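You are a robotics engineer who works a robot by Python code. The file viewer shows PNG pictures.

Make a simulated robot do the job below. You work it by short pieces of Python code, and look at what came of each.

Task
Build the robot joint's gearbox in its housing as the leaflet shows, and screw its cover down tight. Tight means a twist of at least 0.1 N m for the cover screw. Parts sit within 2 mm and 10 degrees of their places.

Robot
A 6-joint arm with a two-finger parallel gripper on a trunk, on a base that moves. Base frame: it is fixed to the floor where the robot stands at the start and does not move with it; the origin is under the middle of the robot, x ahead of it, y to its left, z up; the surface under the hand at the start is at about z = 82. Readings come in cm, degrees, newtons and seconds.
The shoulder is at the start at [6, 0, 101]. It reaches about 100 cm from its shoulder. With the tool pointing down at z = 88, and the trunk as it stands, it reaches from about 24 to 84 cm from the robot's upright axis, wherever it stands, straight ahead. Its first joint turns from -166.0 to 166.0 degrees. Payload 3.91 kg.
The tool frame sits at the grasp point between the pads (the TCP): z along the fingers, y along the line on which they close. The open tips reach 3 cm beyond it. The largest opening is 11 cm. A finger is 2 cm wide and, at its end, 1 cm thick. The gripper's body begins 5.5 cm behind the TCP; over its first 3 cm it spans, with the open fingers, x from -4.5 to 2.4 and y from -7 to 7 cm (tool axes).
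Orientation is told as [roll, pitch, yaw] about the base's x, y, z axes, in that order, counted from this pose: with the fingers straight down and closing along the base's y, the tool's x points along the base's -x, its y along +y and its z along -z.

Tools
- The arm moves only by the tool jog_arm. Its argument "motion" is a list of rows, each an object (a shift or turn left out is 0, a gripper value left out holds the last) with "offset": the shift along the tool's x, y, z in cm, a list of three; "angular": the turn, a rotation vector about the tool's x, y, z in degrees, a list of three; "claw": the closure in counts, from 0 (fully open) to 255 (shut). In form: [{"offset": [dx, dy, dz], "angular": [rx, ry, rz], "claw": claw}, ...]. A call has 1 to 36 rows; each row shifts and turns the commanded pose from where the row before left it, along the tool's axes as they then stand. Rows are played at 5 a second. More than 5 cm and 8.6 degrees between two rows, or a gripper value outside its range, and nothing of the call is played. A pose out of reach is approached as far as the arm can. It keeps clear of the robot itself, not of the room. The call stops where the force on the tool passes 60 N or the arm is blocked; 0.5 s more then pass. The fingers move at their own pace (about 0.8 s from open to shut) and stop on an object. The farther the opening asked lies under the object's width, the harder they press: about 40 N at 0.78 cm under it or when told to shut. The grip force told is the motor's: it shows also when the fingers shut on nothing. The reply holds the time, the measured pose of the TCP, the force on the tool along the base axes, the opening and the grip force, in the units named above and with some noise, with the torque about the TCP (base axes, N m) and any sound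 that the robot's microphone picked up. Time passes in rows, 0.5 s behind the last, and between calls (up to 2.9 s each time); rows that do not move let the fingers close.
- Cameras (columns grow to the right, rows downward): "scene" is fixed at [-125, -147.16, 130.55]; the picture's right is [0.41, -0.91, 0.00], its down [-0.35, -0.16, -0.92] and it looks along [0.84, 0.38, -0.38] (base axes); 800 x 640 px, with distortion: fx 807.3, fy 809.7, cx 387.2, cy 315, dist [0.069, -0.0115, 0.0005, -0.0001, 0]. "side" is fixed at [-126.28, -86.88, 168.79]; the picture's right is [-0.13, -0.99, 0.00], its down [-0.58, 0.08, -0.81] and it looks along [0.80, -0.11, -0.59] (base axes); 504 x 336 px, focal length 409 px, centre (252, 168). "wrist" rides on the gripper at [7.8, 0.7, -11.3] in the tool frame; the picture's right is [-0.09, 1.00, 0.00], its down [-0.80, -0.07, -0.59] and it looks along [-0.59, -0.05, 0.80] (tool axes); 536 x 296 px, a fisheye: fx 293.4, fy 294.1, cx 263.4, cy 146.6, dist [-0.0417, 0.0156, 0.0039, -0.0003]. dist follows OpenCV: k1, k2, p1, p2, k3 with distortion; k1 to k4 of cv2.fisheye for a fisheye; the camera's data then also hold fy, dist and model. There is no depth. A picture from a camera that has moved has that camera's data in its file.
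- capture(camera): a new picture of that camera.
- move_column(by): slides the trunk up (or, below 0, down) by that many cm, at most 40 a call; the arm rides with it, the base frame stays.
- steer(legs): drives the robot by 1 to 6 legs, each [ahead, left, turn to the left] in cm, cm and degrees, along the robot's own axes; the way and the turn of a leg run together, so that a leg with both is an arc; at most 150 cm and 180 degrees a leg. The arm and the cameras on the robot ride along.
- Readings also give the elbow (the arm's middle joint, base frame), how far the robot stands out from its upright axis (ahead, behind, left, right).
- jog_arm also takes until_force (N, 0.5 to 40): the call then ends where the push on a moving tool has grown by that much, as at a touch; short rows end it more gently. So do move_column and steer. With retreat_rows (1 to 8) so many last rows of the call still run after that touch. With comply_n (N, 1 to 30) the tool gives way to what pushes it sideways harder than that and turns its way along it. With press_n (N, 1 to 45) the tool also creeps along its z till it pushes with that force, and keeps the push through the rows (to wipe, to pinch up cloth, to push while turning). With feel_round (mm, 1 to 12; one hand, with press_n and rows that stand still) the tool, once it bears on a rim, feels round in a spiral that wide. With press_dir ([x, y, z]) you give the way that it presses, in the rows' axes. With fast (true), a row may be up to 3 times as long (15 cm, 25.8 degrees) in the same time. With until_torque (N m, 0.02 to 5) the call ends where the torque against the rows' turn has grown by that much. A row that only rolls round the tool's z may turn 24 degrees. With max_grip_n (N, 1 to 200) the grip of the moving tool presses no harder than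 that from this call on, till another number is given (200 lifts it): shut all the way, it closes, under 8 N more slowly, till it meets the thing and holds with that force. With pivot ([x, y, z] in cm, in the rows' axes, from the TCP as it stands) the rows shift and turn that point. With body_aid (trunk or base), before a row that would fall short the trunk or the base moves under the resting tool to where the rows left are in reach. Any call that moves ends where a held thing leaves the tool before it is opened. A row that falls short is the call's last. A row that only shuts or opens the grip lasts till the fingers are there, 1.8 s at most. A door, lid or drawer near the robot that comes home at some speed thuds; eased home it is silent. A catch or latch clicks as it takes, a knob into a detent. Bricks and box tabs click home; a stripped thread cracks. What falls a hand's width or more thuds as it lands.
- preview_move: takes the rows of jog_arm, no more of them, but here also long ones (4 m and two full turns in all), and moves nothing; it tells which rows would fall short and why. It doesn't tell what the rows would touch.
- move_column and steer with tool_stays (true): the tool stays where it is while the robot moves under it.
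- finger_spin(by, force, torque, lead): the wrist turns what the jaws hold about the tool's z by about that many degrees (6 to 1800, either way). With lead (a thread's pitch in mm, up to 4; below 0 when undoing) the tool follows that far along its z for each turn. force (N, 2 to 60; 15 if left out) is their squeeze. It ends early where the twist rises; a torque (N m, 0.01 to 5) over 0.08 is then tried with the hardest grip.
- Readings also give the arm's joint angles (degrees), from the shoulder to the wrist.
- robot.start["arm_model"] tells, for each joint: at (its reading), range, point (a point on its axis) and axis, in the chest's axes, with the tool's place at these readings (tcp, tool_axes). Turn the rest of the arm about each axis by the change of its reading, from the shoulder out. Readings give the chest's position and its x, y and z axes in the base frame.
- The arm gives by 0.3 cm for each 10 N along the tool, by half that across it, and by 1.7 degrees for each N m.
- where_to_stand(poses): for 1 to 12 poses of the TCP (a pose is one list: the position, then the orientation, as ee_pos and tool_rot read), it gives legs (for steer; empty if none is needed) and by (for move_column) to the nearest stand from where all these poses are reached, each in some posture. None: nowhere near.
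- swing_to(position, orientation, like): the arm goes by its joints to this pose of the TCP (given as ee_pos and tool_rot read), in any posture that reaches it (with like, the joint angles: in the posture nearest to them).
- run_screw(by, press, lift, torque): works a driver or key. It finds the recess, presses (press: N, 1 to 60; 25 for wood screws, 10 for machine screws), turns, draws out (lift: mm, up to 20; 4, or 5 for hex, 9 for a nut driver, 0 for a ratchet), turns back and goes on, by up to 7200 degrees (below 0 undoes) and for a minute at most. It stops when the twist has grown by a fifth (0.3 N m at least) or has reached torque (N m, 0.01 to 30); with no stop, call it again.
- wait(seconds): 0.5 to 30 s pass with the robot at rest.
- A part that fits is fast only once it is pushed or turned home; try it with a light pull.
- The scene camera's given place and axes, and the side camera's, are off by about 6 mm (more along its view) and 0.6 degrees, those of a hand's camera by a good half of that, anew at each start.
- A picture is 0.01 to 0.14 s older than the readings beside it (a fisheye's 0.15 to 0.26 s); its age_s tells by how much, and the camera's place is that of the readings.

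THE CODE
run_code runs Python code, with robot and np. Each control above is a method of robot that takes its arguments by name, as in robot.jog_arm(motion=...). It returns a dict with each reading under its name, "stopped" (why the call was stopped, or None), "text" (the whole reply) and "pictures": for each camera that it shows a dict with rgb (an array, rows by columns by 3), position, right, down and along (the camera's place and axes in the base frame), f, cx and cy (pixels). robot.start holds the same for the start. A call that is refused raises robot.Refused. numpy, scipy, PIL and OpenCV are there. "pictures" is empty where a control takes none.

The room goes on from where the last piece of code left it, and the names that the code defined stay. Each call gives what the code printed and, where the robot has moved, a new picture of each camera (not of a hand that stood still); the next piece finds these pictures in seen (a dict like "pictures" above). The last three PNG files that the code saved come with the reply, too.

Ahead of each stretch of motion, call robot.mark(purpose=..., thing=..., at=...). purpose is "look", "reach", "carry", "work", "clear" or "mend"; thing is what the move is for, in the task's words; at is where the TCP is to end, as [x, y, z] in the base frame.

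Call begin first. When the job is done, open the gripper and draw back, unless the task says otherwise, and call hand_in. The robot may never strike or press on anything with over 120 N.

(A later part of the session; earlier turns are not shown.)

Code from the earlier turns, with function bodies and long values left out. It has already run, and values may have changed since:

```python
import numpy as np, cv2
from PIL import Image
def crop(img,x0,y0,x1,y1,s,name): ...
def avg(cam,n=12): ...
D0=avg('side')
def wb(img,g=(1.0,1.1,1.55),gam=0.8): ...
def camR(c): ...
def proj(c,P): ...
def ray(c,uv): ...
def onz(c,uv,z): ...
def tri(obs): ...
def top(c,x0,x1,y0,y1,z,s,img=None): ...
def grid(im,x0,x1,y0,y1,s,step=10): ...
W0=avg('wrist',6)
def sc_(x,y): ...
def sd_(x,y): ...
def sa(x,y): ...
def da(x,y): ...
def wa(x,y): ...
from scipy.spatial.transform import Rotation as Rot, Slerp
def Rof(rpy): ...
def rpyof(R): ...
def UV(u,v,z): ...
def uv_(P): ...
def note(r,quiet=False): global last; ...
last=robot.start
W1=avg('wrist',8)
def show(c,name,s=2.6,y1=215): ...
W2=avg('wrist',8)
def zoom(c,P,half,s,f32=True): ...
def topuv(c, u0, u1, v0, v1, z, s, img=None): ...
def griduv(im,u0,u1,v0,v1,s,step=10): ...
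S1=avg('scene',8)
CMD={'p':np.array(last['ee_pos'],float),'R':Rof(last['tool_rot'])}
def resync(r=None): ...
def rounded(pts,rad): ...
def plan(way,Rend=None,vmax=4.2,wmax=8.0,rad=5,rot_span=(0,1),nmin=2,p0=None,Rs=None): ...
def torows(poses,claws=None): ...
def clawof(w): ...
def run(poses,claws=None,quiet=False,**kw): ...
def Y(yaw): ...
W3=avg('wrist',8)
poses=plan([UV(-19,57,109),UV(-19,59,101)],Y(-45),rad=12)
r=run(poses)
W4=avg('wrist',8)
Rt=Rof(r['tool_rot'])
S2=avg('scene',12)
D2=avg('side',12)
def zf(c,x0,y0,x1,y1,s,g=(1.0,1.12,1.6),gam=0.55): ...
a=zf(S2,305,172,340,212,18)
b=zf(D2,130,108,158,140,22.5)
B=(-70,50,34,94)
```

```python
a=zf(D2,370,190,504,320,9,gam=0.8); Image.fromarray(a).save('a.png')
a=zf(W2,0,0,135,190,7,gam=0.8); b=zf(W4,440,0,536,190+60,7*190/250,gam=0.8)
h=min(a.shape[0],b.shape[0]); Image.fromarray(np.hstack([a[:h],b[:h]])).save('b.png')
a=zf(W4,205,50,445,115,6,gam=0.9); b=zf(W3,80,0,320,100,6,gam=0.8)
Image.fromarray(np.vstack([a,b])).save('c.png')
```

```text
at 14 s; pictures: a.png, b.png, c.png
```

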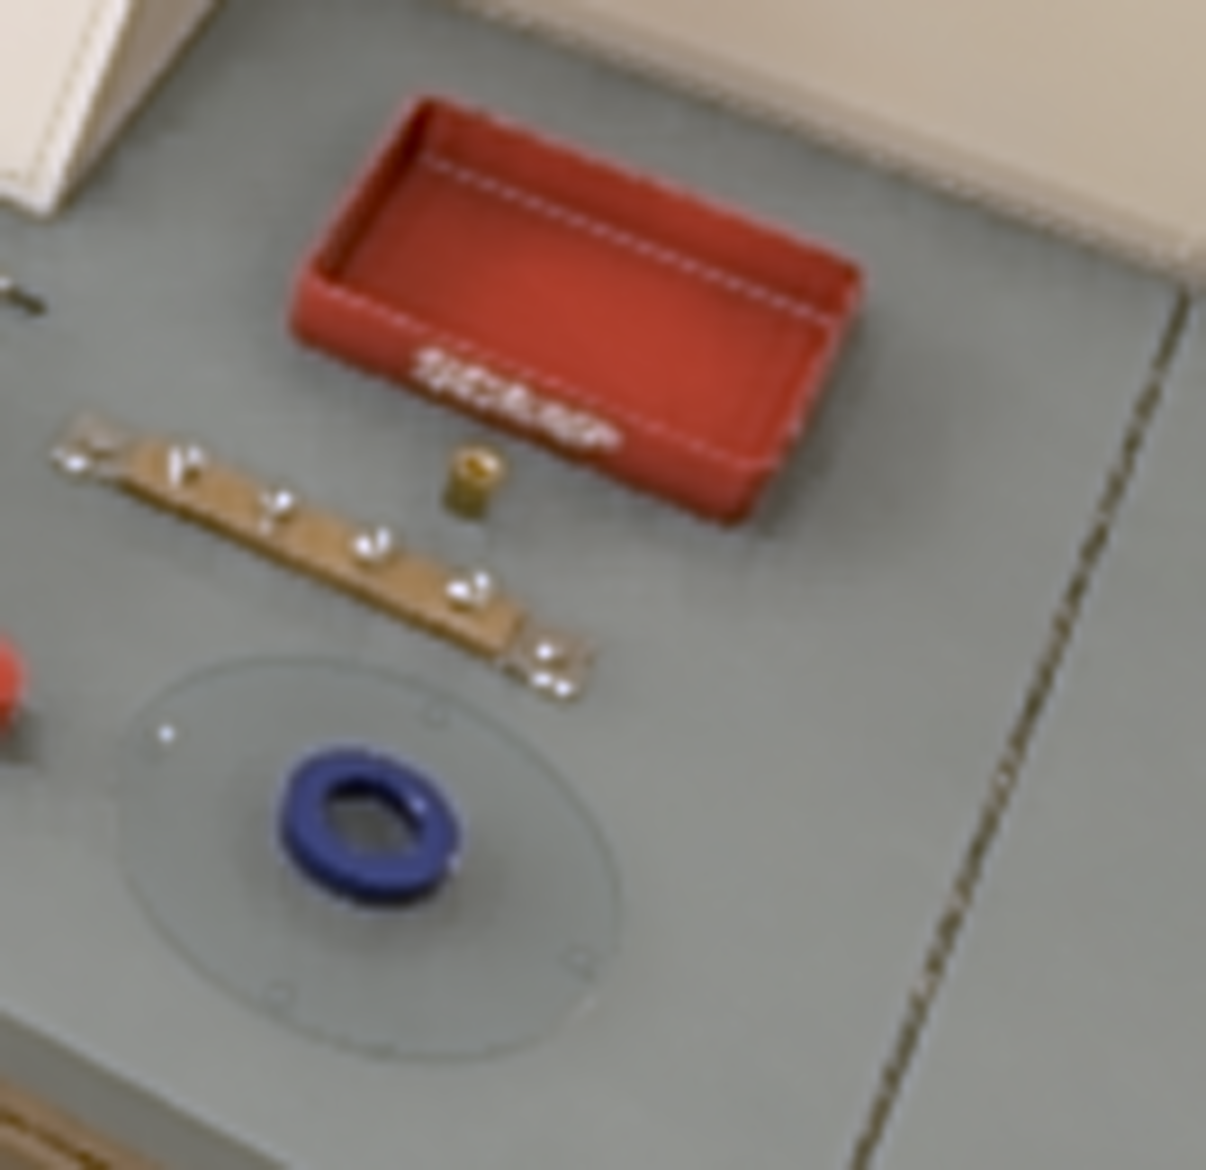

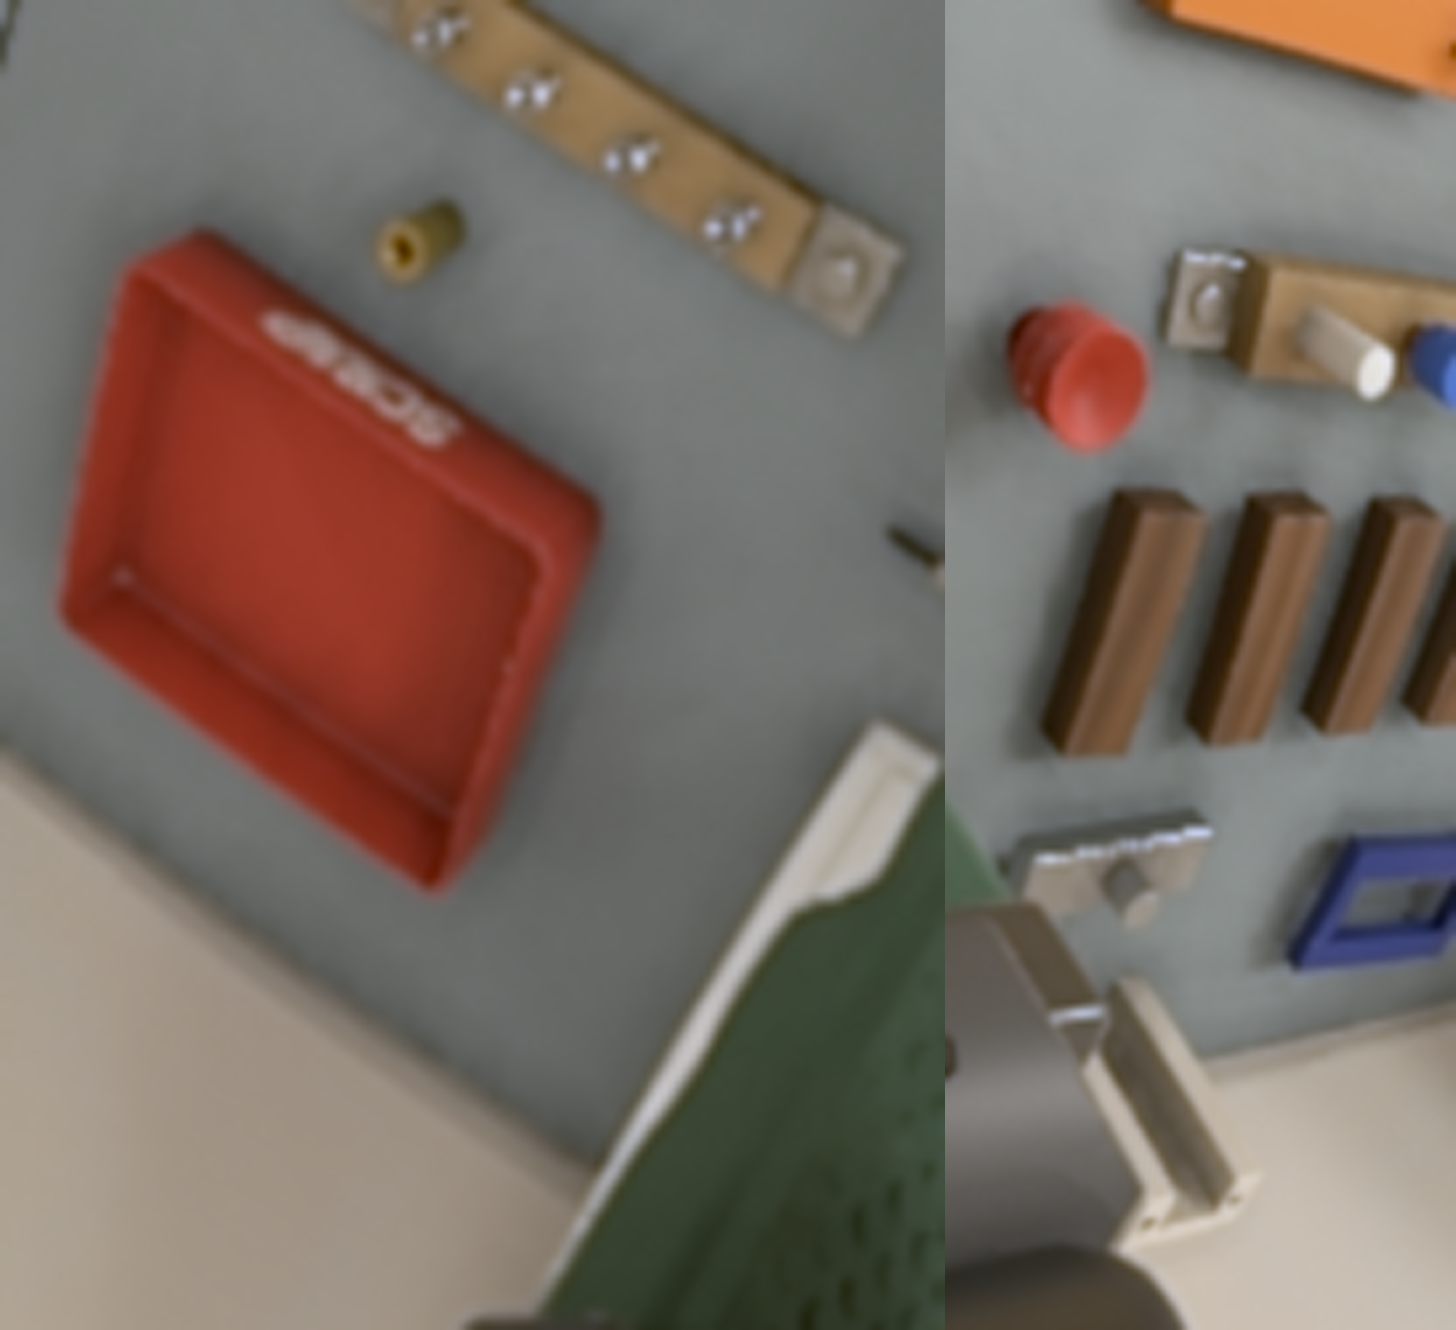

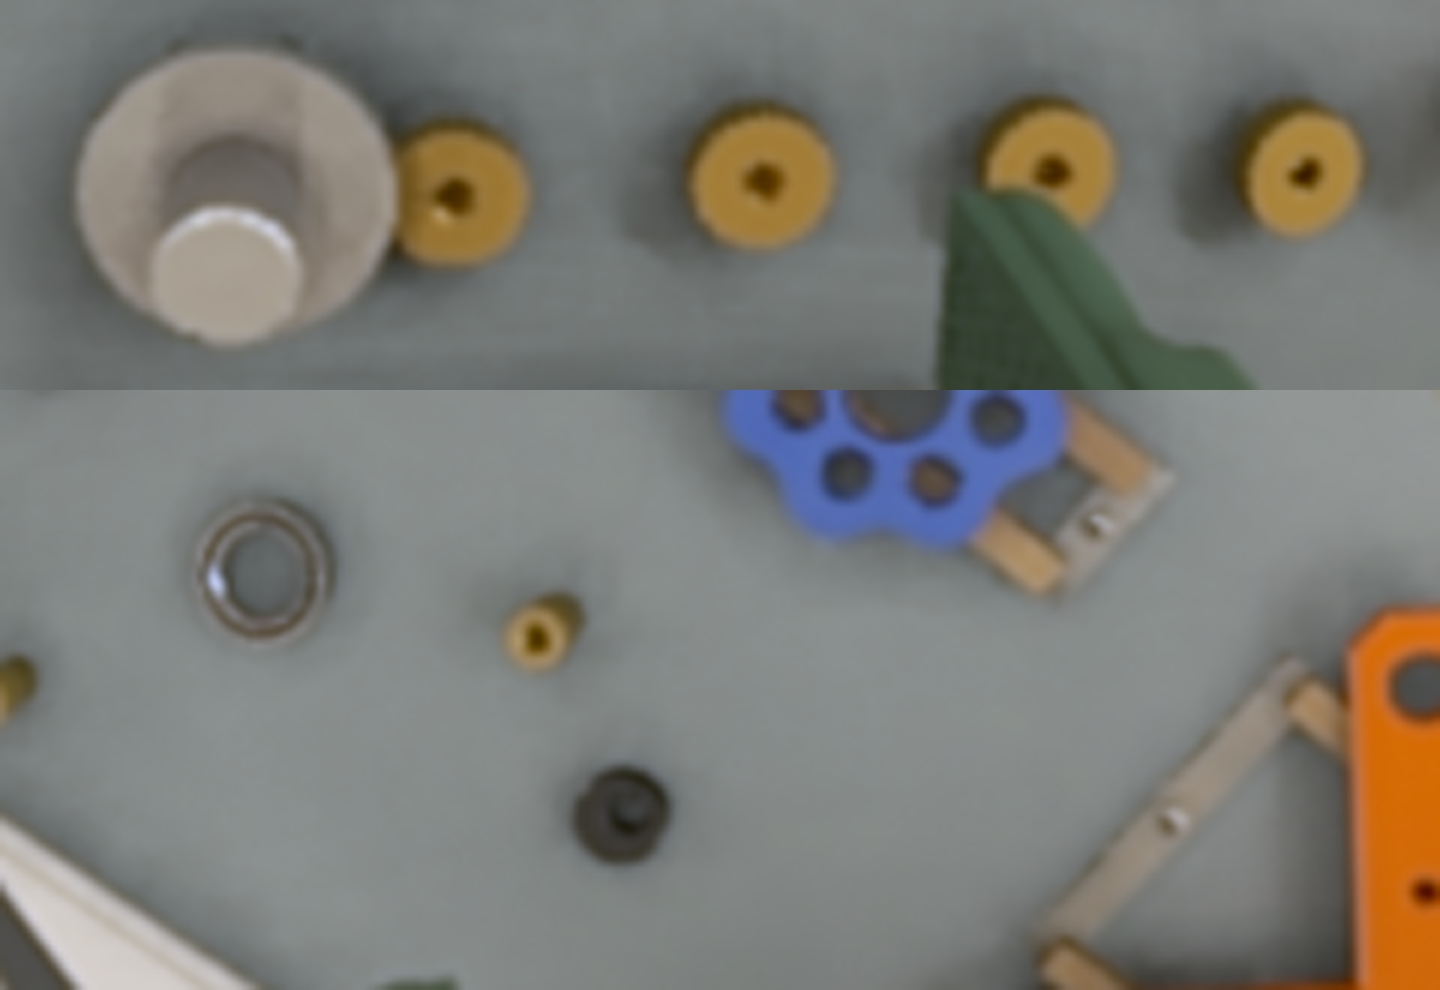

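```python
def tilted(yaw,tilt):  # fingers lean away from the camera side by tilt
    return Y(yaw)@Rot.from_euler('y',-tilt,degrees=True).as_matrix()
Rl=tilted(-35,20); print('tool z',uv_(Rl[:,2]))
tgt=UV(-2,53,103)
poses=plan([tgt],Rl); print(robot.preview_move(motion=torows(poses))['text'])
robot.mark(purpose='look',thing='brass cam',at=list(tgt))
r=run(poses); W5=avg('wrist',8); show(W5,'a.png')
```

```text
tool z [ 0.06  0.34 -0.94]
every row is in reach
stop: None | t 16.5 pos [36.09, -38.77, 102.87] uv [ -1.9   52.93 102.87] rot [-0.2, -19.9, -34.7] F [0.1, 0.4, 0.0] T [-0.01, -0.01, 0.0] w 11.0 g 0.1
   err vs cmd [ 0.03  0.12 -0.13] rot [-0.2  0.1  0.3]
wrist noise 3.3646066
at 16 s; pictures: scene, wrist, side, a.png
```

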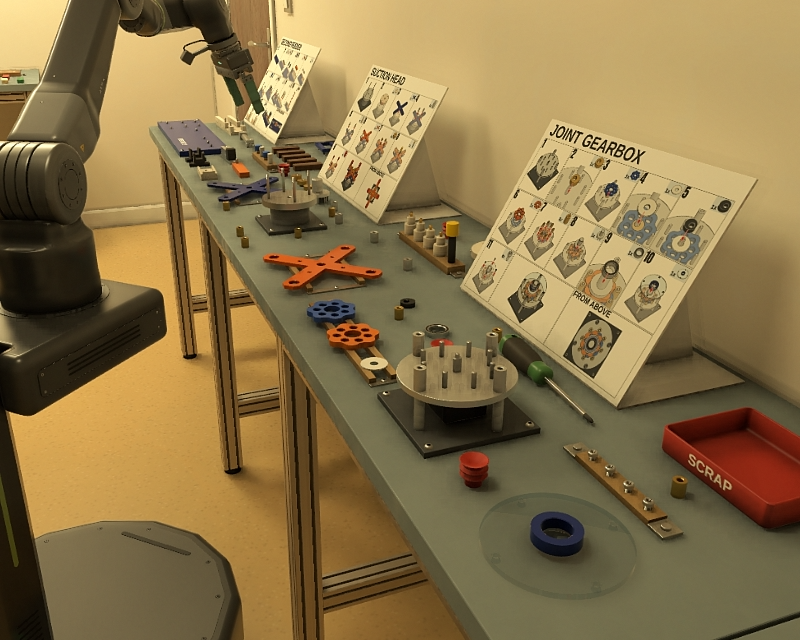

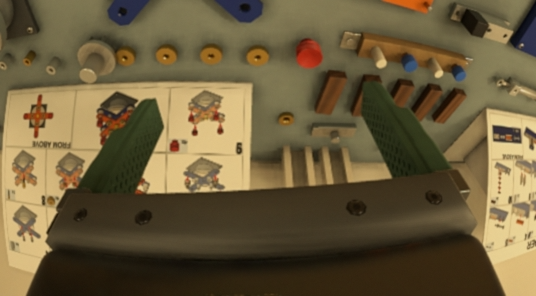

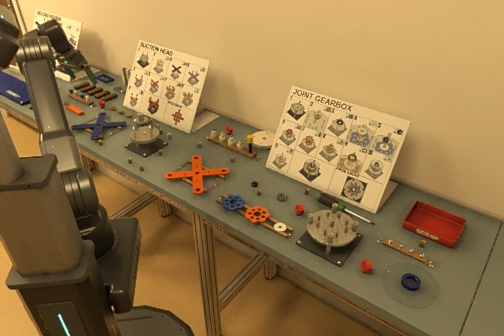

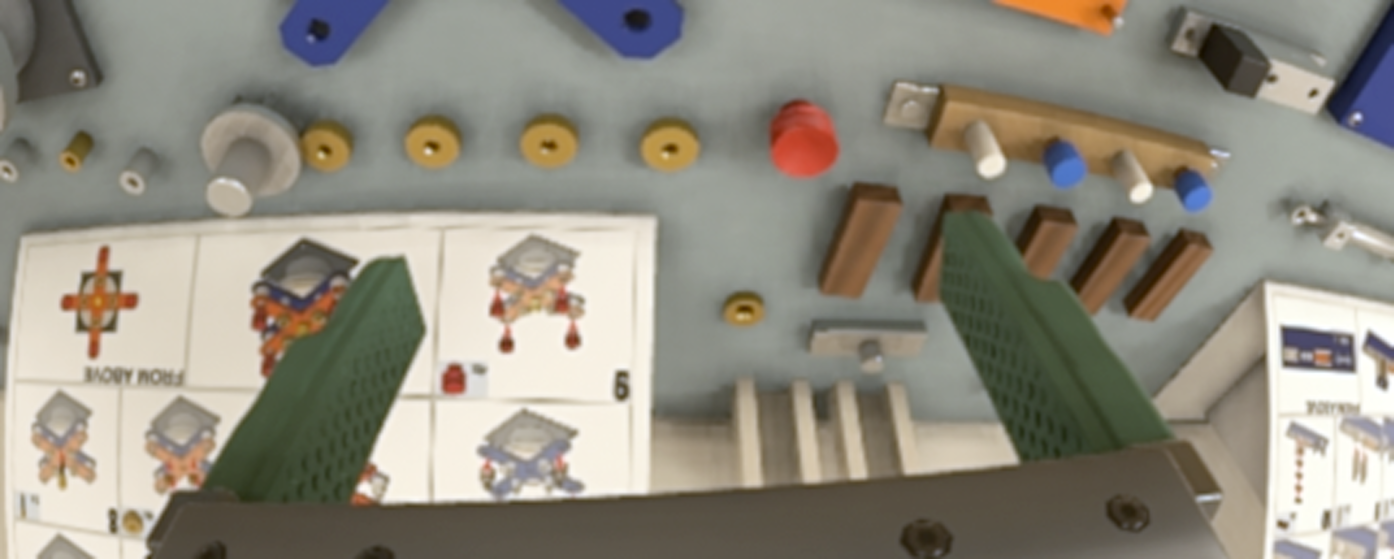

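```python
print('cam', uv_(onz(W5,(286,118.5),83.5)))
print([ (k, r['pictures'][k]['position']) for k in r['pictures']], W5['position'])
# nominal mount (mean of the readings)
Rm=np.array([[-0.0872,0.9962,0.0],[-0.8010,-0.0701,-0.5945],[-0.5922,-0.0518,0.8041]])
U_,_,V_=np.linalg.svd(Rm); Rm=U_@V_; tm=np.array([7.8,0.7,-11.3])
def toolcam(Rm=Rm,tm=tm):
    c={k:W0[k] for k in ('f','fy','cx','cy','dist','model')}; c.update(position=tm,right=Rm[0],down=Rm[1],along=Rm[2]); return c
tc=toolcam()
for x in (1,-1):
    for y in (-5.5,5.5,-6.5,6.5): print(x,y,proj(tc,[x,y,3]).round(1))
def zpts(c,cx,cy,hw,hh,s,pts=(),gam=0.8,g=(1.0,1.12,1.6),ticks=True):
    x=(np.clip(c['f32']/255*np.array(g),0,1)**gam*255).astype(np.float32)
    M=np.array([[s,0,(hw-cx)*s],[0,s,(hh-cy)*s]],float)
    im=np.clip(cv2.warpAffine(x,M,(int(2*hw*s),int(2*hh*s)),flags=cv2.INTER_CUBIC),0,255).astype(np.uint8)
    for p in pts:
        if np.ndim(p)==1: cv2.drawMarker(im,tuple(int(round(a)) for a in ((p[0]-cx+hw)*s,(p[1]-cy+hh)*s)),(255,0,0),cv2.MARKER_CROSS,9,1)
        else:
            q=np.round((np.array(p)-[cx-hw,cy-hh])*s*16).astype(np.int32)
            cv2.polylines(im,[q],False,(0,255,0),1,cv2.LINE_AA,4)
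    if ticks:
        st=10 if s<14 else 5
        for u in range(int(np.ceil((cx-hw)/st))*st,int(cx+hw),st):
            X=int(round((u-cx+hw)*s)); cv2.line(im,(X,0),(X,6),(255,255,0),1); cv2.putText(im,str(u),(X-12,18),0,0.38,(255,255,0),1)
        for v in range(int(np.ceil((cy-hh)/st))*st,int(cy+hh),st):
            Yy=int(round((v-cy+hh)*s)); cv2.line(im,(0,Yy),(6,Yy),(255,255,0),1); cv2.putText(im,str(v),(8,Yy+4),0,0.38,(255,255,0),1)
    return im
def sv(im,name): Image.fromarray(im).save(name)
pts=[proj(tc,[x,y,3]) for x in (1,-1) for y in (-5.5,5.5,-6.5,6.5)]
sv(np.hstack([zpts(W4,140,125,35,45,10,pts,gam=0.6),zpts(W1,380,110,35,45,10,pts,gam=0.6)]),'a.png')
sv(zpts(W5,286,118,15,15,25),'b.png')
sv(zpts(S1,402,160,75,65,8,gam=0.6),'c.png')
```

```text
cam [ 4.13 74.79 83.5 ]
[] [ 27.36 -31.66 110.74]
1 -5.5 [165.3 100.5]
1 5.5 [360.6  85.1]
1 -6.5 [149.9 102.5]
1 6.5 [377.1  84.7]
-1 -5.5 [173.6 129.7]
-1 5.5 [358. 116.]
-1 -6.5 [158.8 131.1]
-1 6.5 [373.7 115.2]
at 16 s; pictures: a.png, b.png, c.png
```

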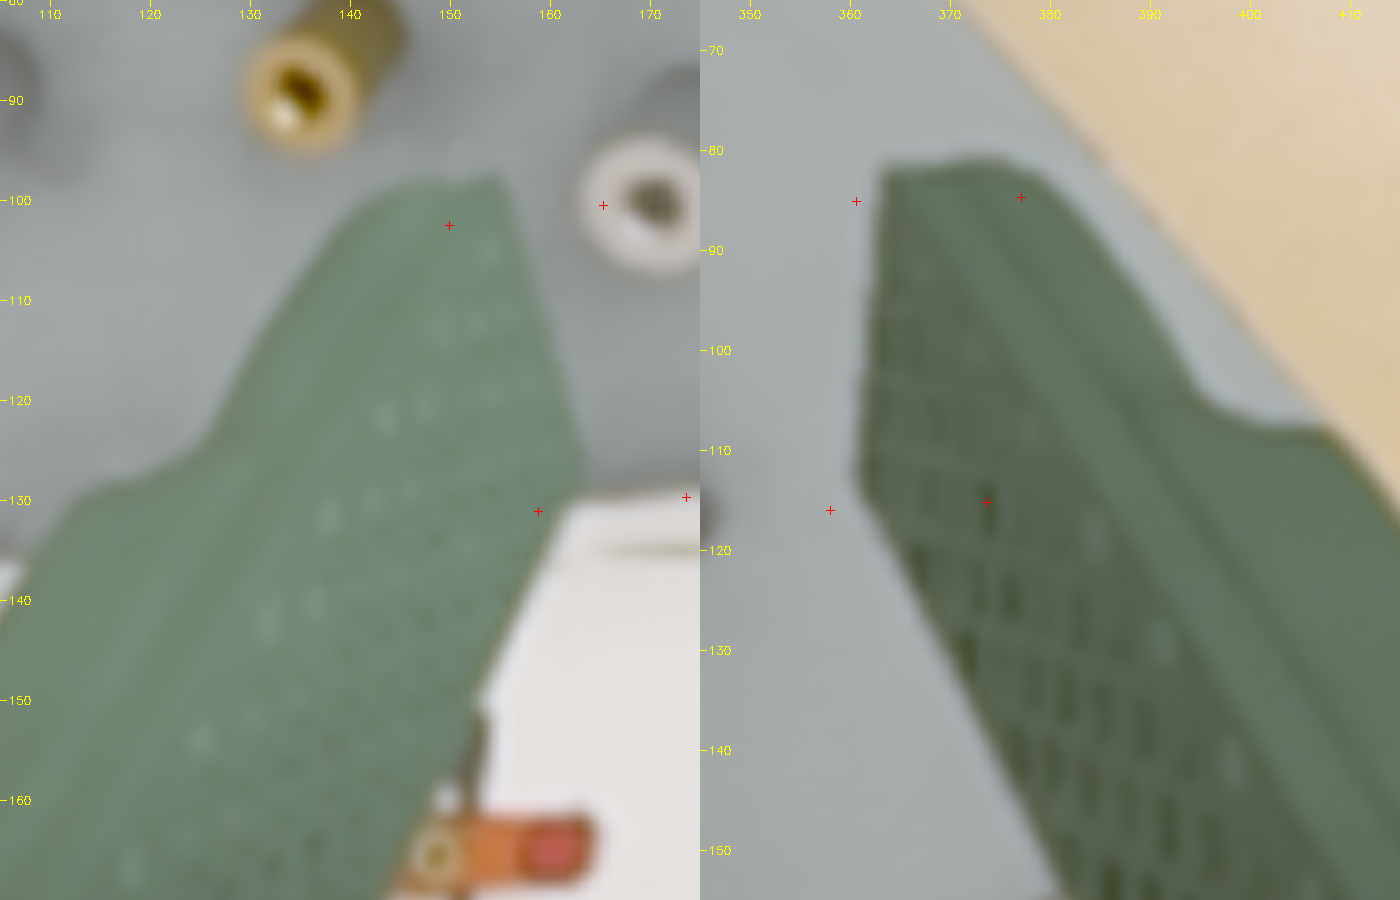

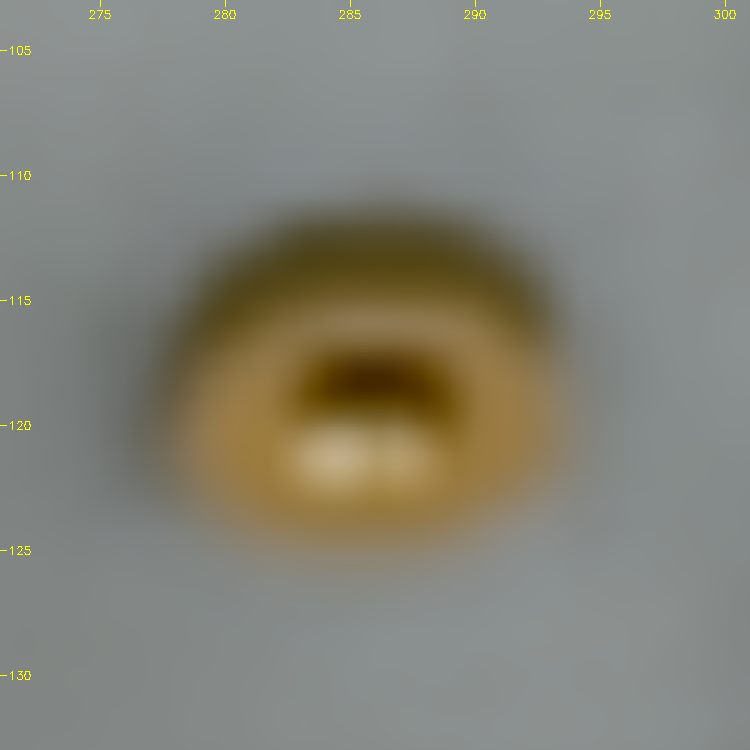

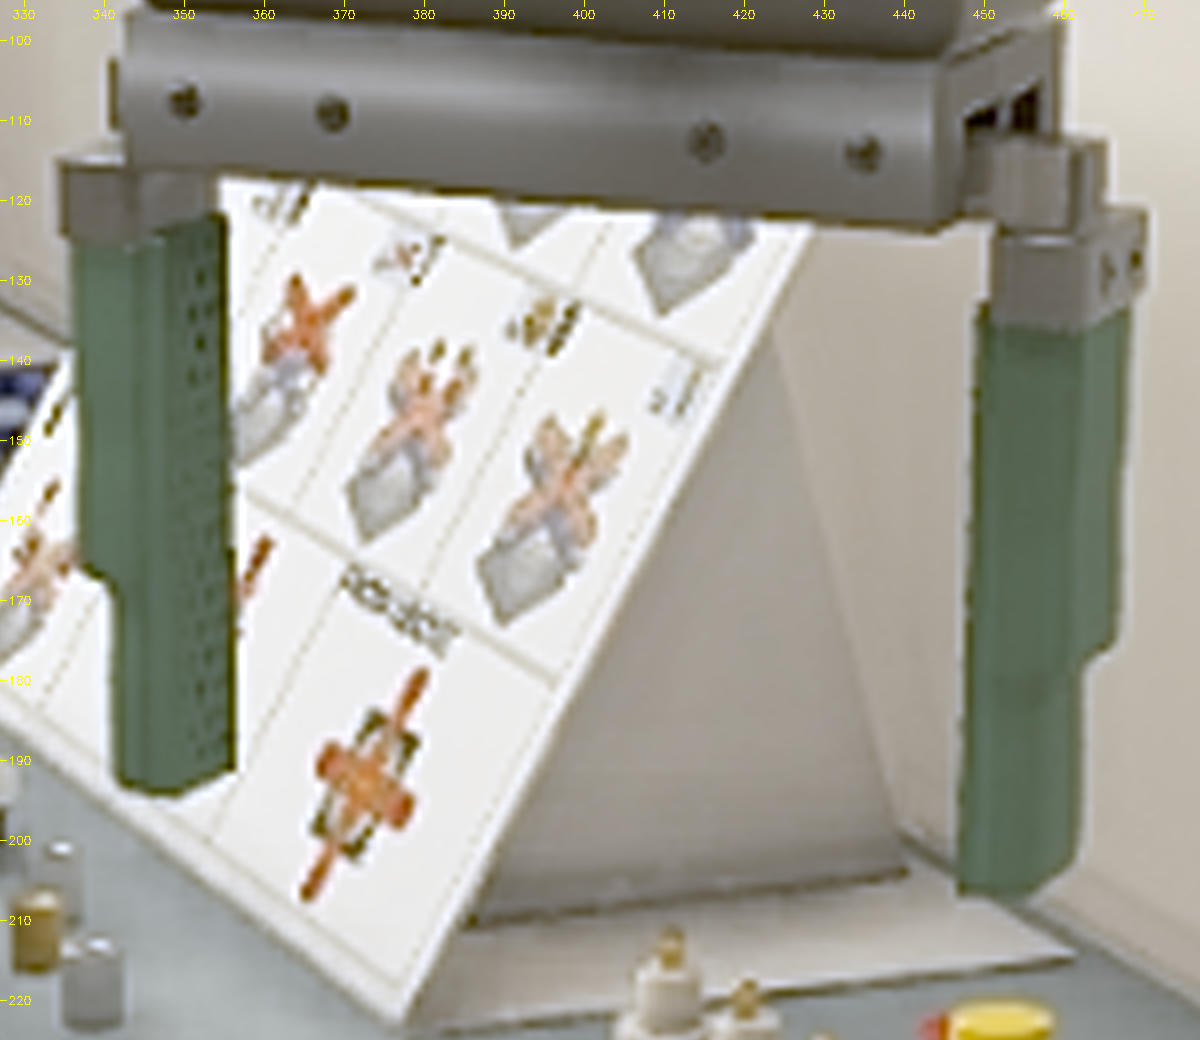

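```python
from scipy.optimize import least_squares
RM0,TM0=Rm.copy(),tm.copy()
def toolpose(c):
    # tool pose that the picture's nominal camera pose stands for
    Rc=camR(c); U_,_,V_=np.linalg.svd(Rc); Rc=U_@V_
    Rt=Rc.T@RM0
    return np.array(c['position'])-Rt@TM0,Rt
def mount(x): return RM0@Rot.from_rotvec(x[3:6],degrees=True).as_matrix(), TM0+x[:3]
def camat(p,Rt,x,base=None):
    Rm_,tm_=mount(x); c=dict(base if base is not None else W0); Rc=Rm_@Rt.T
    c.update(position=p+Rt@tm_,right=Rc[0],down=Rc[1],along=Rc[2]); return c
def s26(x,y): return ((x+.5)/2.6-.5,(y+.5)/2.6-.5)
obs={ 'n1':[(4,s26(731,215)),(5,s26(326,147))],
 'n2':[(0,wa(625,457)),(4,s26(864,208)),(5,s26(433,146))],
 'n3':[(0,wa(722,517)),(4,s26(988,204)),(5,s26(549,145))],
 'n4':[(0,wa(814,574)),(4,s26(1098,204)),(5,s26(669,148))],
 'bx1':[(0,wa(623,301)),(4,s26(756,48)),(5,s26(318,30))],
 'bx2':[(0,wa(870,467)),(4,s26(1082,53)),(5,s26(638,20))],
 'bolt':[(0,wa(348,135)),(1,s26(887,308)),(4,s26(386,118)),(5,s26(77,78))],
 'r5':[(0,wa(262,196)),(1,s26(697,438)),(4,s26(353,233)),(5,s26(70,160))],
 'sp1':[(0,wa(311,272)),(4,s26(443,262)),(5,s26(132,182))],
 'sp2':[(0,wa(180,139)),(1,s26(636,399)),(4,s26(253,249)),(5,s26(8,170))],
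 'hubtop':[(0,wa(437,382)),(4,s26(630,250)),(5,s26(229,197))],
 'shc':[(0,wa(245,4)),(1,s26(779,363)),(4,s26(193,59))],
 'ox1':[(1,s26(231,31)),(3,s26(665,293))],'ox2':[(1,s26(411,151)),(3,s26(824,407))],'ox3':[(1,s26(390,62)),(3,s26(825,343))],
 'sp3':[(1,s26(213,164)),(3,s26(619,402))],
 'r6':[(2,s26(877,422)),(3,s26(440,107))],'r7':[(2,s26(638,421)),(3,s26(202,134))],'brg':[(2,s26(769,388)),(3,s26(322,80))],
 'lfc':[(0,wa(751,622)),(5,s26(656,215))],'lfc2':[(0,wa(106,199)),(1,s26(524,415)),(4,s26(242,358)),(5,s26(21,237))]}
WW=[W0,W1,W2,W3,W4,W5]; TP=[toolpose(c) for c in WW]
names=list(obs); P0=np.array([tri([(WW[i],uv) for i,uv in obs[k]])[0] for k in names])
fing=[((1,-1),(155,97.5)),((-1,-1),(163.7,127)),((1,1),(363,81.3)),((-1,1),(360.7,113.5))]
def res(z):
    x=z[:6]; d=z[6:42].reshape(6,6); fw,fz,fx=z[42:45]; P=z[45:].reshape(-1,3)
    cams=[camat(TP[i][0]+d[i,:3],Rot.from_rotvec(d[i,3:],degrees=True).as_matrix()@TP[i][1],x) for i in range(6)]
    o=[(proj(cams[i],P[j])-uv)/0.6 for j,k in enumerate(names) for i,uv in obs[k]]
    tc=camat(np.zeros(3),np.eye(3),x)
    o+=[(proj(tc,[a*fx,b*fw,fz])-uv)/0.5 for (a,b),uv in fing]
    return np.r_[np.ravel(o),x[:3]/0.35,x[3:]/0.35,d[:,:3].ravel()/0.05,d[:,3:].ravel()/0.06,(fw-5.5)/0.3,(fz-3)/0.1,(fx-1)/0.05]
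s=least_squares(res,np.r_[np.zeros(42),5.5,3,1,P0.ravel()],loss='soft_l1')
cov=np.linalg.inv(s.jac.T@s.jac); sd=np.sqrt(np.diag(cov))
print('mount',s.x[:6].round(2),'+-',sd[:6].round(2),'fing',s.x[42:45].round(2),sd[42:45].round(2),'cost',s.cost)
XM=s.x[:6].copy()
for j,k in enumerate(names): print(k,uv_(s.x[45:].reshape(-1,3)[j]))
print(s.fun[:2*sum(len(v) for v in obs.values())+8].round(1))
```

```text
mount [-0.51  0.21  0.65 -0.12  0.26  0.12] +- [0.14 0.06 0.22 0.19 0.21 0.12] fing [5.6  2.97 0.98] [0.09 0.1  0.02] cost 150.02138200903883
n1 [-17.27  64.54  82.96]
n2 [-11.76  64.49  83.11]
n3 [-6.26 64.39 83.14]
n4 [-0.8 64.3 83.2]
bx1 [-15.97  57.54  83.47]
bx2 [-2.6  57.5  83.32]
bolt [-30.88  58.69  82.73]
r5 [-33.5   63.42  83.43]
sp1 [-29.46  65.2   83.72]
sp2 [-38.78  63.24  83.74]
hubtop [-21.05  63.96  86.79]
shc [-36.01  53.65  87.67]
ox1 [-72.16  58.24  83.12]
ox2 [-58.74  58.19  83.06]
ox3 [-62.49  54.49  83.23]
sp3 [-69.46  66.21  83.44]
r6 [-88.91  56.58  83.7 ]
r7 [-101.16   66.52   83.78]
brg [-95.85  59.7   82.65]
lfc [-0.99 70.02 81.83]
lfc2 [-43.16  69.91  82.51]
[ -0.3  -0.5   0.4   0.7   0.5   0.1  -0.1   0.2  -0.2  -0.1   0.4   0.2
  -0.1   0.2  -0.2  -0.2   0.6   0.2  -0.4  -0.1  -0.1   0.3   0.5   0.8
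  -0.4   0.2  -0.2  -0.4   1.    0.5  -0.2   0.4  -0.4  -0.4  -0.1  -0.5
 -72.3  64.5   0.3  -0.9  -0.1   0.   -0.3  -0.6   0.2   0.1   0.1   0.1
   0.2   0.2  -0.6  -0.2   0.5  -0.1  -0.2  -0.    0.   -0.1  -0.2  -0.
   0.6  -0.3  -0.6   0.4  -0.4   0.1   0.2  -0.1  -0.   -0.2  -0.3  -0.6
   0.4  -0.    0.3   0.4  -0.    0.1   0.   -0.1   0.1  -0.2  -0.1   0.2
  -0.2   0.4   0.3  -0.5  -0.    0.    0.   -0.   -0.4   0.5   0.3  -0.4
   0.   -0.   -0.    0.   -0.1   0.2   0.1  -0.1   0.3  -1.7   0.1   0.8
  -1.2  -0.3   0.7  -0.5   0.7   0.7  -0.2  -0.1  -0.2   0.1   0.1   0.7
   0.4  -0.2  -0.7  -0.8]
at 16 s; pictures: none, as the robot has not moved
```

```python
obs['bolt']=[(0,wa(348,135)),(4,s26(386,118)),(5,s26(77,78))]
s=least_squares(res,s.x,loss='soft_l1')
cov=np.linalg.inv(s.jac.T@s.jac); sd=np.sqrt(np.diag(cov))
print('mount',s.x[:6].round(2),'+-',sd[:6].round(2),'fing',s.x[42:45].round(2),sd[42:45].round(2),'cost',s.cost)
XM=s.x[:6].copy()
for j,k in enumerate(names): print(k,uv_(s.x[45:].reshape(-1,3)[j]),end='; ')
def cal(c,x=None):
    p,Rt=toolpose(c); return camat(p,Rt,XM if x is None else x,c)
C5=cal(W5); C4=cal(W4)
print('\ncam',uv_(onz(C5,(285.8,120),82.7)))
print('leaflet corner',uv_(onz(C5,s26(656,215),82.3)))
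for p in [(737,381),(755,379),(795,382),(885,383),(903,382),(810,323),(925,321),(812,352),(822,290),(858,296)]: print(p,uv_(onz(C5,s26(*p),82)))
for p,q in [((745,379),None)]: pass
sv(zpts(W5,320,160,70,45,9),'a.png')
S3=avg('scene',8); D3=avg('side',8)
def toolview(c,p,Rt,ax,s=22):
    # plane through the tool axis spanned by tool axis ax and z
    a=np.arange(-16,16,1/s); z=np.arange(-26,5,1/s); A,Z=np.meshgrid(a,z)
    P=p+A[...,None]*Rt[:,ax]+Z[...,None]*Rt[:,2]; uv=proj(c,P).astype(np.float32)
    im=cv2.remap(wb(c['rgb'],(1.2,1.35,1.9),0.7),uv[...,0],uv[...,1],cv2.INTER_CUBIC)
    for i in range(-15,16,5):
        for j in range(-25,5,5): cv2.drawMarker(im,(int((i+16)*s),int((j+26)*s)),(255,0,0),cv2.MARKER_CROSS,7,1)
    return im
sv(np.hstack([toolview(S2,*TP[4],0),toolview(S1,*TP[2],1)]),'b.png')
sv(np.hstack([zpts(D0,125,75,22,22,16),zpts(W4,490,190,22,22,16)]),'c.png')
```

```text
mount [-0.51  0.19  0.64 -0.07  0.25  0.15] +- [0.14 0.06 0.22 0.19 0.21 0.12] fing [5.6  2.97 0.98] [0.09 0.1  0.02] cost 14.593974103125378
n1 [-17.25  64.54  82.96]; n2 [-11.74  64.49  83.11]; n3 [-6.25 64.39 83.14]; n4 [-0.78 64.29 83.21]; bx1 [-15.96  57.54  83.47]; bx2 [-2.59 57.49 83.33]; bolt [-30.9   58.76  82.68]; r5 [-33.47  63.42  83.42]; sp1 [-29.44  65.22  83.71]; sp2 [-38.75  63.25  83.74]; hubtop [-21.03  63.97  86.78]; shc [-35.99  53.65  87.67]; ox1 [-72.14  58.22  83.11]; ox2 [-58.72  58.16  83.06]; ox3 [-62.47  54.47  83.23]; sp3 [-69.43  66.19  83.43]; r6 [-88.89  56.55  83.72]; r7 [-101.13   66.51   83.78]; brg [-95.83  59.68  82.66]; lfc [-0.97 70.   81.83]; lfc2 [-43.12  69.92  82.49]; 
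cam [ 4.63 76.54 82.7 ]
leaflet corner [-0.97 69.42 82.3 ]
(737, 381) [ 5.52 84.75 82.  ]
(755, 379) [ 6.7  84.43 82.  ]
(795, 382) [ 9.53 84.63 82.  ]
(885, 383) [16.05 84.36 82.  ]
(903, 382) [17.36 84.15 82.  ]
(810, 323) [ 9.06 78.08 82.  ]
(925, 321) [16.49 77.21 82.  ]
(812, 352) [ 9.9  81.08 82.  ]
(822, 290) [ 9.06 74.92 82.  ]
(858, 296) [11.39 75.25 82.  ]
scene noise 0.696596
side noise 0.7157256
at 16 s; pictures: a.png, b.png, c.png
```

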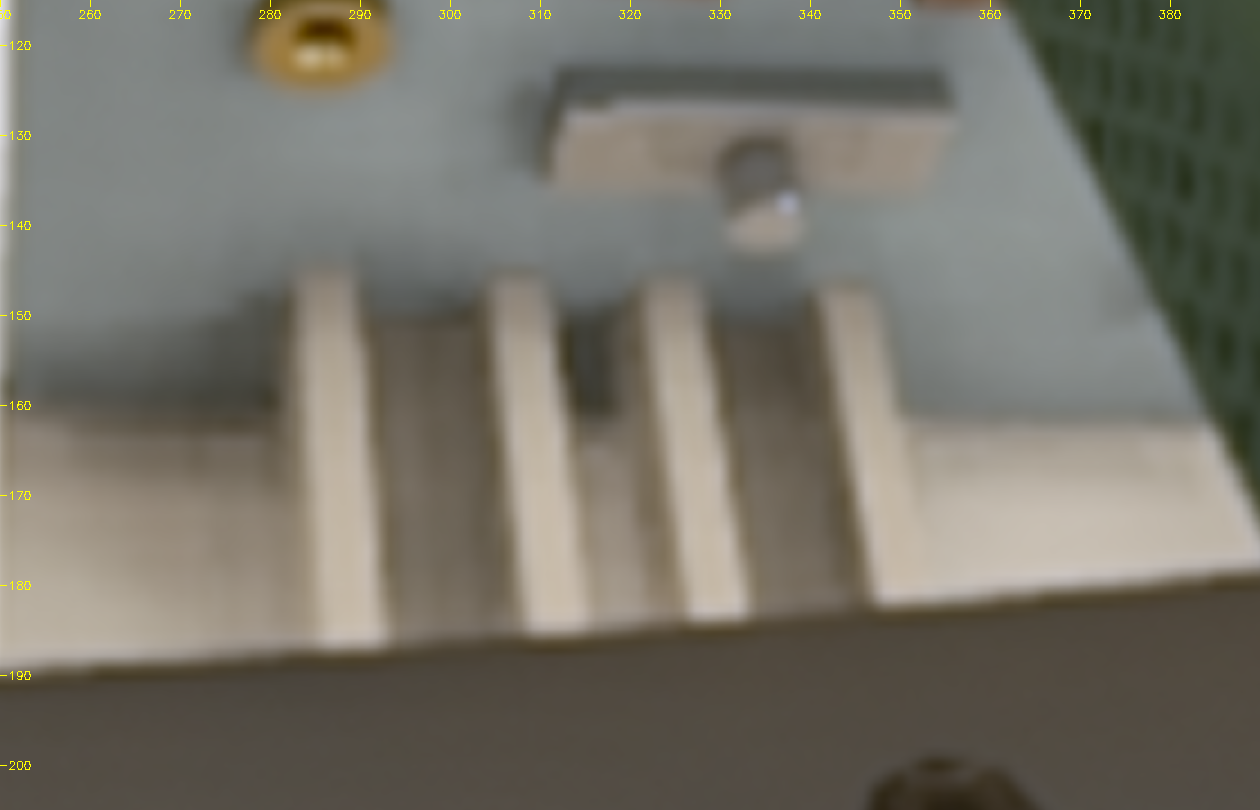

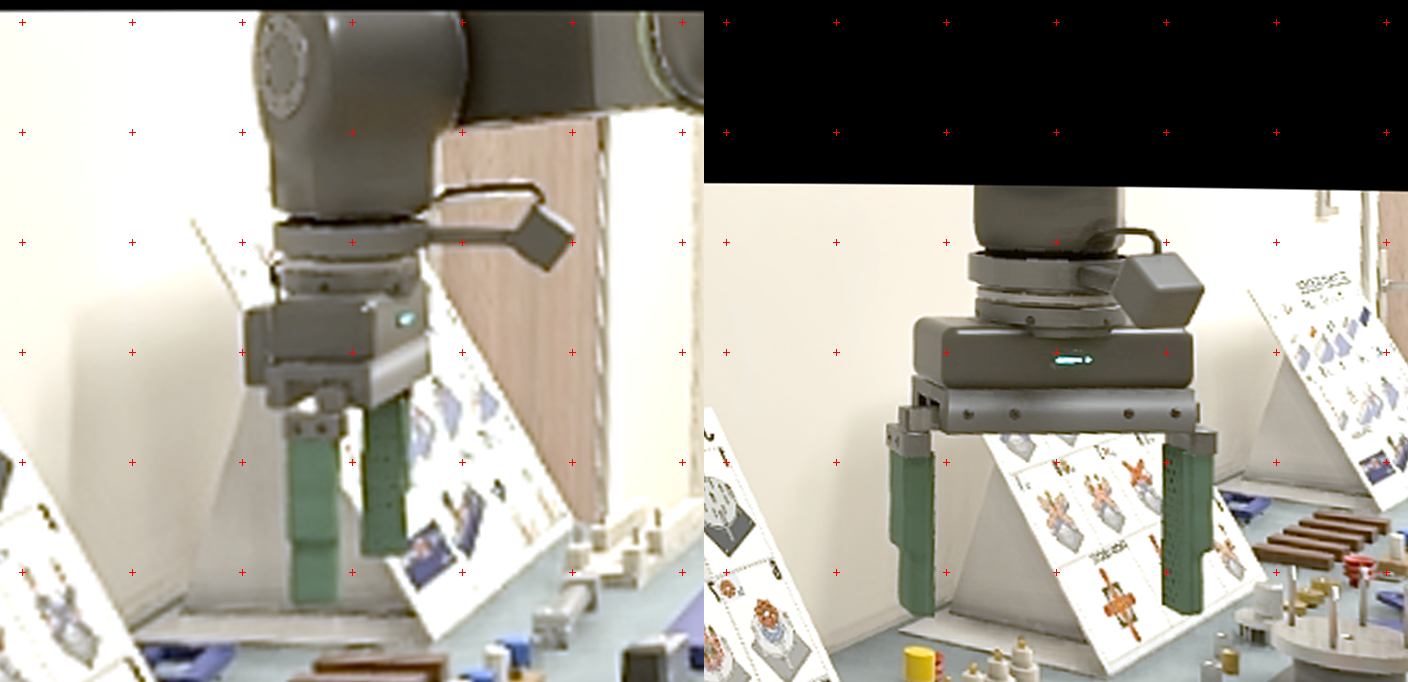

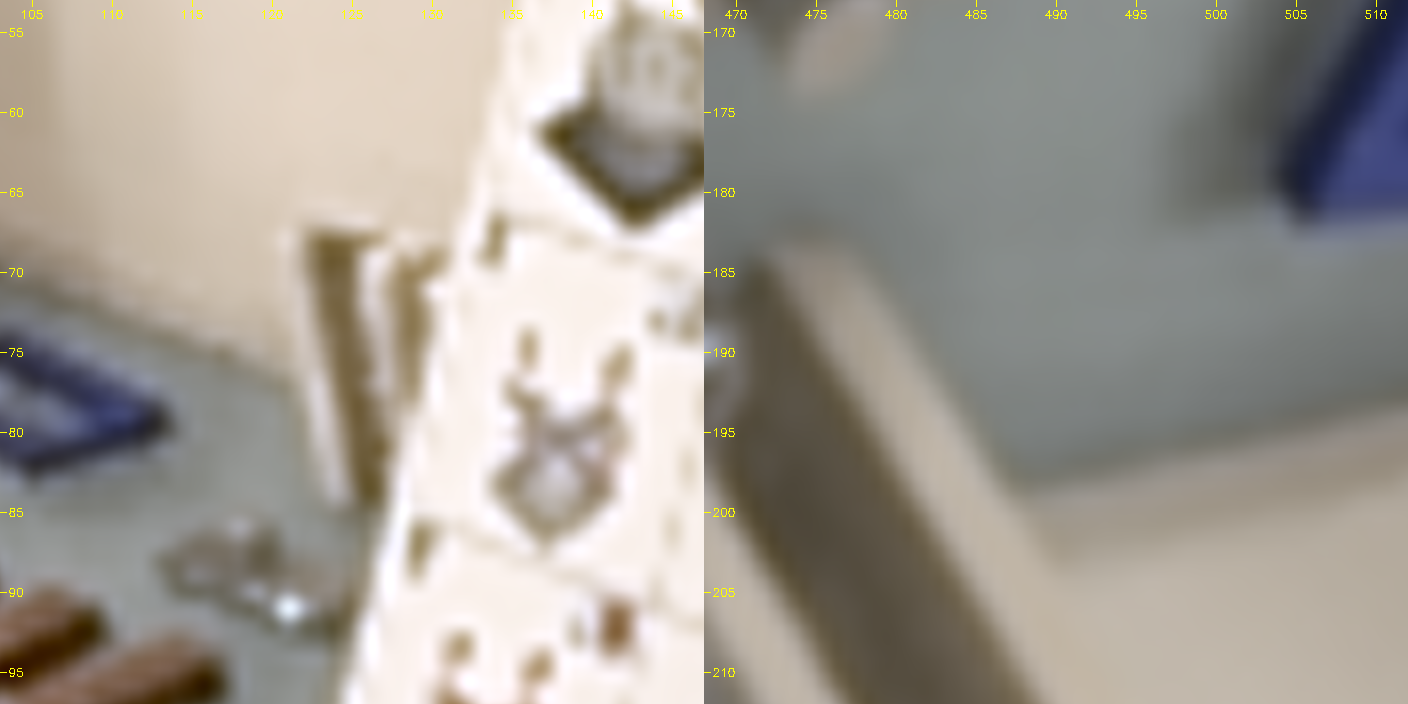

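```python
cp=np.array(last['chest position']); g=UV(-28,5,0)-cp; g[2]=0
robot.mark(purpose='reach',thing='brass cam',at=list(UV(4.6,76.5,85.2)))
r=note(robot.steer(legs=[[g[0],g[1],0]],tool_stays=True)); print(uv_(r['chest position']),r['joint angles']); resync()
poses=plan([UV(5.5,74,102),UV(5.0,76.4,93)],Y(-135),rot_span=(0,0.8),rad=6)
print(len(poses),robot.preview_move(motion=torows(poses))['text'])
print(robot.preview_move(motion=torows(poses+[(UV(4.6,76.5,85),Y(-135))]))['text'])
```

```text
stop: None | t 24.9 pos [35.92, -38.72, 102.99] uv [ -1.98  52.78 102.99] rot [-0.1, -19.9, -34.6] F [-0.4, -0.5, -1.3] T [0.03, -0.02, -0.01] w 11.0 g 0.1
[-28.3    4.84 101.04] [7.0, 22.8, 0.0, 95.9, -13.4, 44.4, 36.2]
19 every row is in reach
every row is in reach
at 25 s; pictures: scene, wrist, side
```

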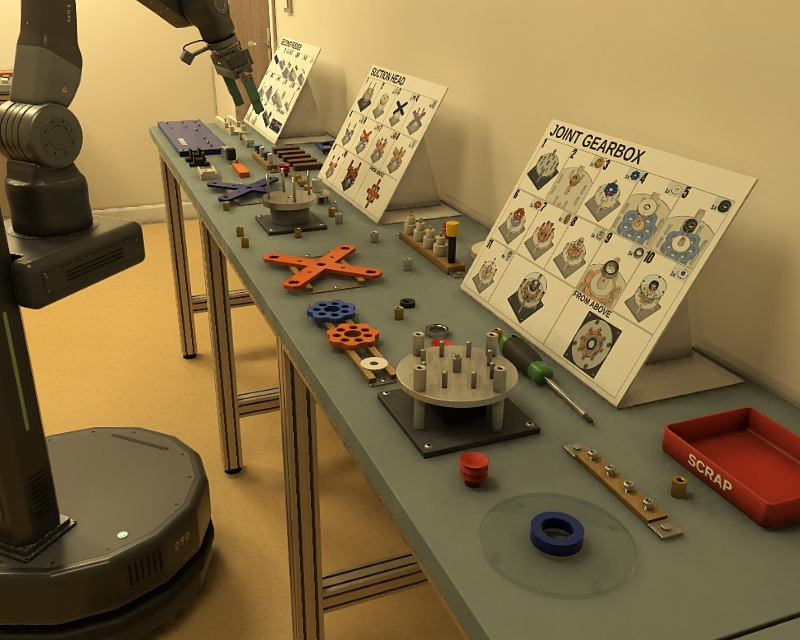

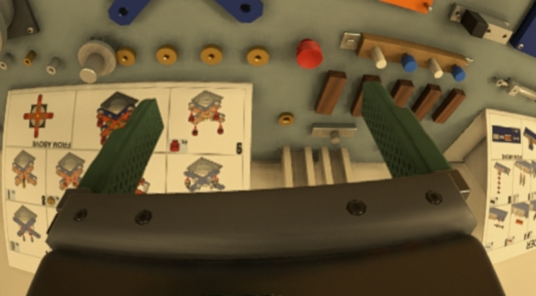

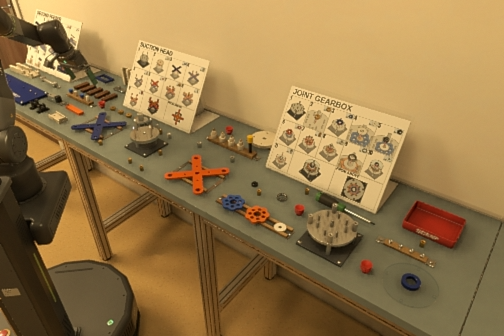

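```python
VW={}
def look(name,n=8,fname='a.png'):
    L=[]
    for i in range(n):
        p=robot.capture(camera='wrist')['pictures']['wrist']; L.append(p['rgb'].astype(np.float32))
    q=dict(p); q['f32']=np.mean(L,0); q['rgb']=np.clip(q['f32'],0,255).astype(np.uint8)
    q['ee']=np.array(last['ee_pos']); q['rot']=np.array(last['tool_rot']); q['width']=last['width']; q['cmd']=(CMD['p'].copy(),CMD['R'].copy())
    VW[name]=q
    tp,tR=toolpose(q); print(name,'pic tool',uv_(tp),rpyof(tR).round(2),'vs reading',(tp-q['ee']).round(2))
    if fname: show(q,fname)
    return q
W5b=look('W5b',fname=None)
r=run(poses,[clawof(4.2)]+[None]*(len(poses)-1)); print(r['joint angles'])
W6=look('W6')
```

```text
W5b pic tool [ -2.    52.82 103.03] [ -0.22 -19.86 -34.83] vs reading [ 0.02 -0.04  0.04]
stop: None | t 29.1 pos [57.54, -50.61, 92.78] uv [ 4.9  76.47 92.78] rot [0.1, 0.0, -135.0] F [-0.3, 0.0, -1.0] T [-0.01, -0.03, 0.03] w 4.24 g 0.1
   err vs cmd [-0.02 -0.12 -0.22] rot [ 0.1  0.  -0. ]
[16.8, 67.1, 0.0, 29.0, 0.0, 83.7, 118.3]
W6 pic tool [ 4.99 76.59 92.85] [ 8.0000e-02  2.0000e-02 -1.3496e+02] vs reading [ 0.15 -0.02  0.07]
at 29 s; pictures: scene, wrist, side, a.png
```

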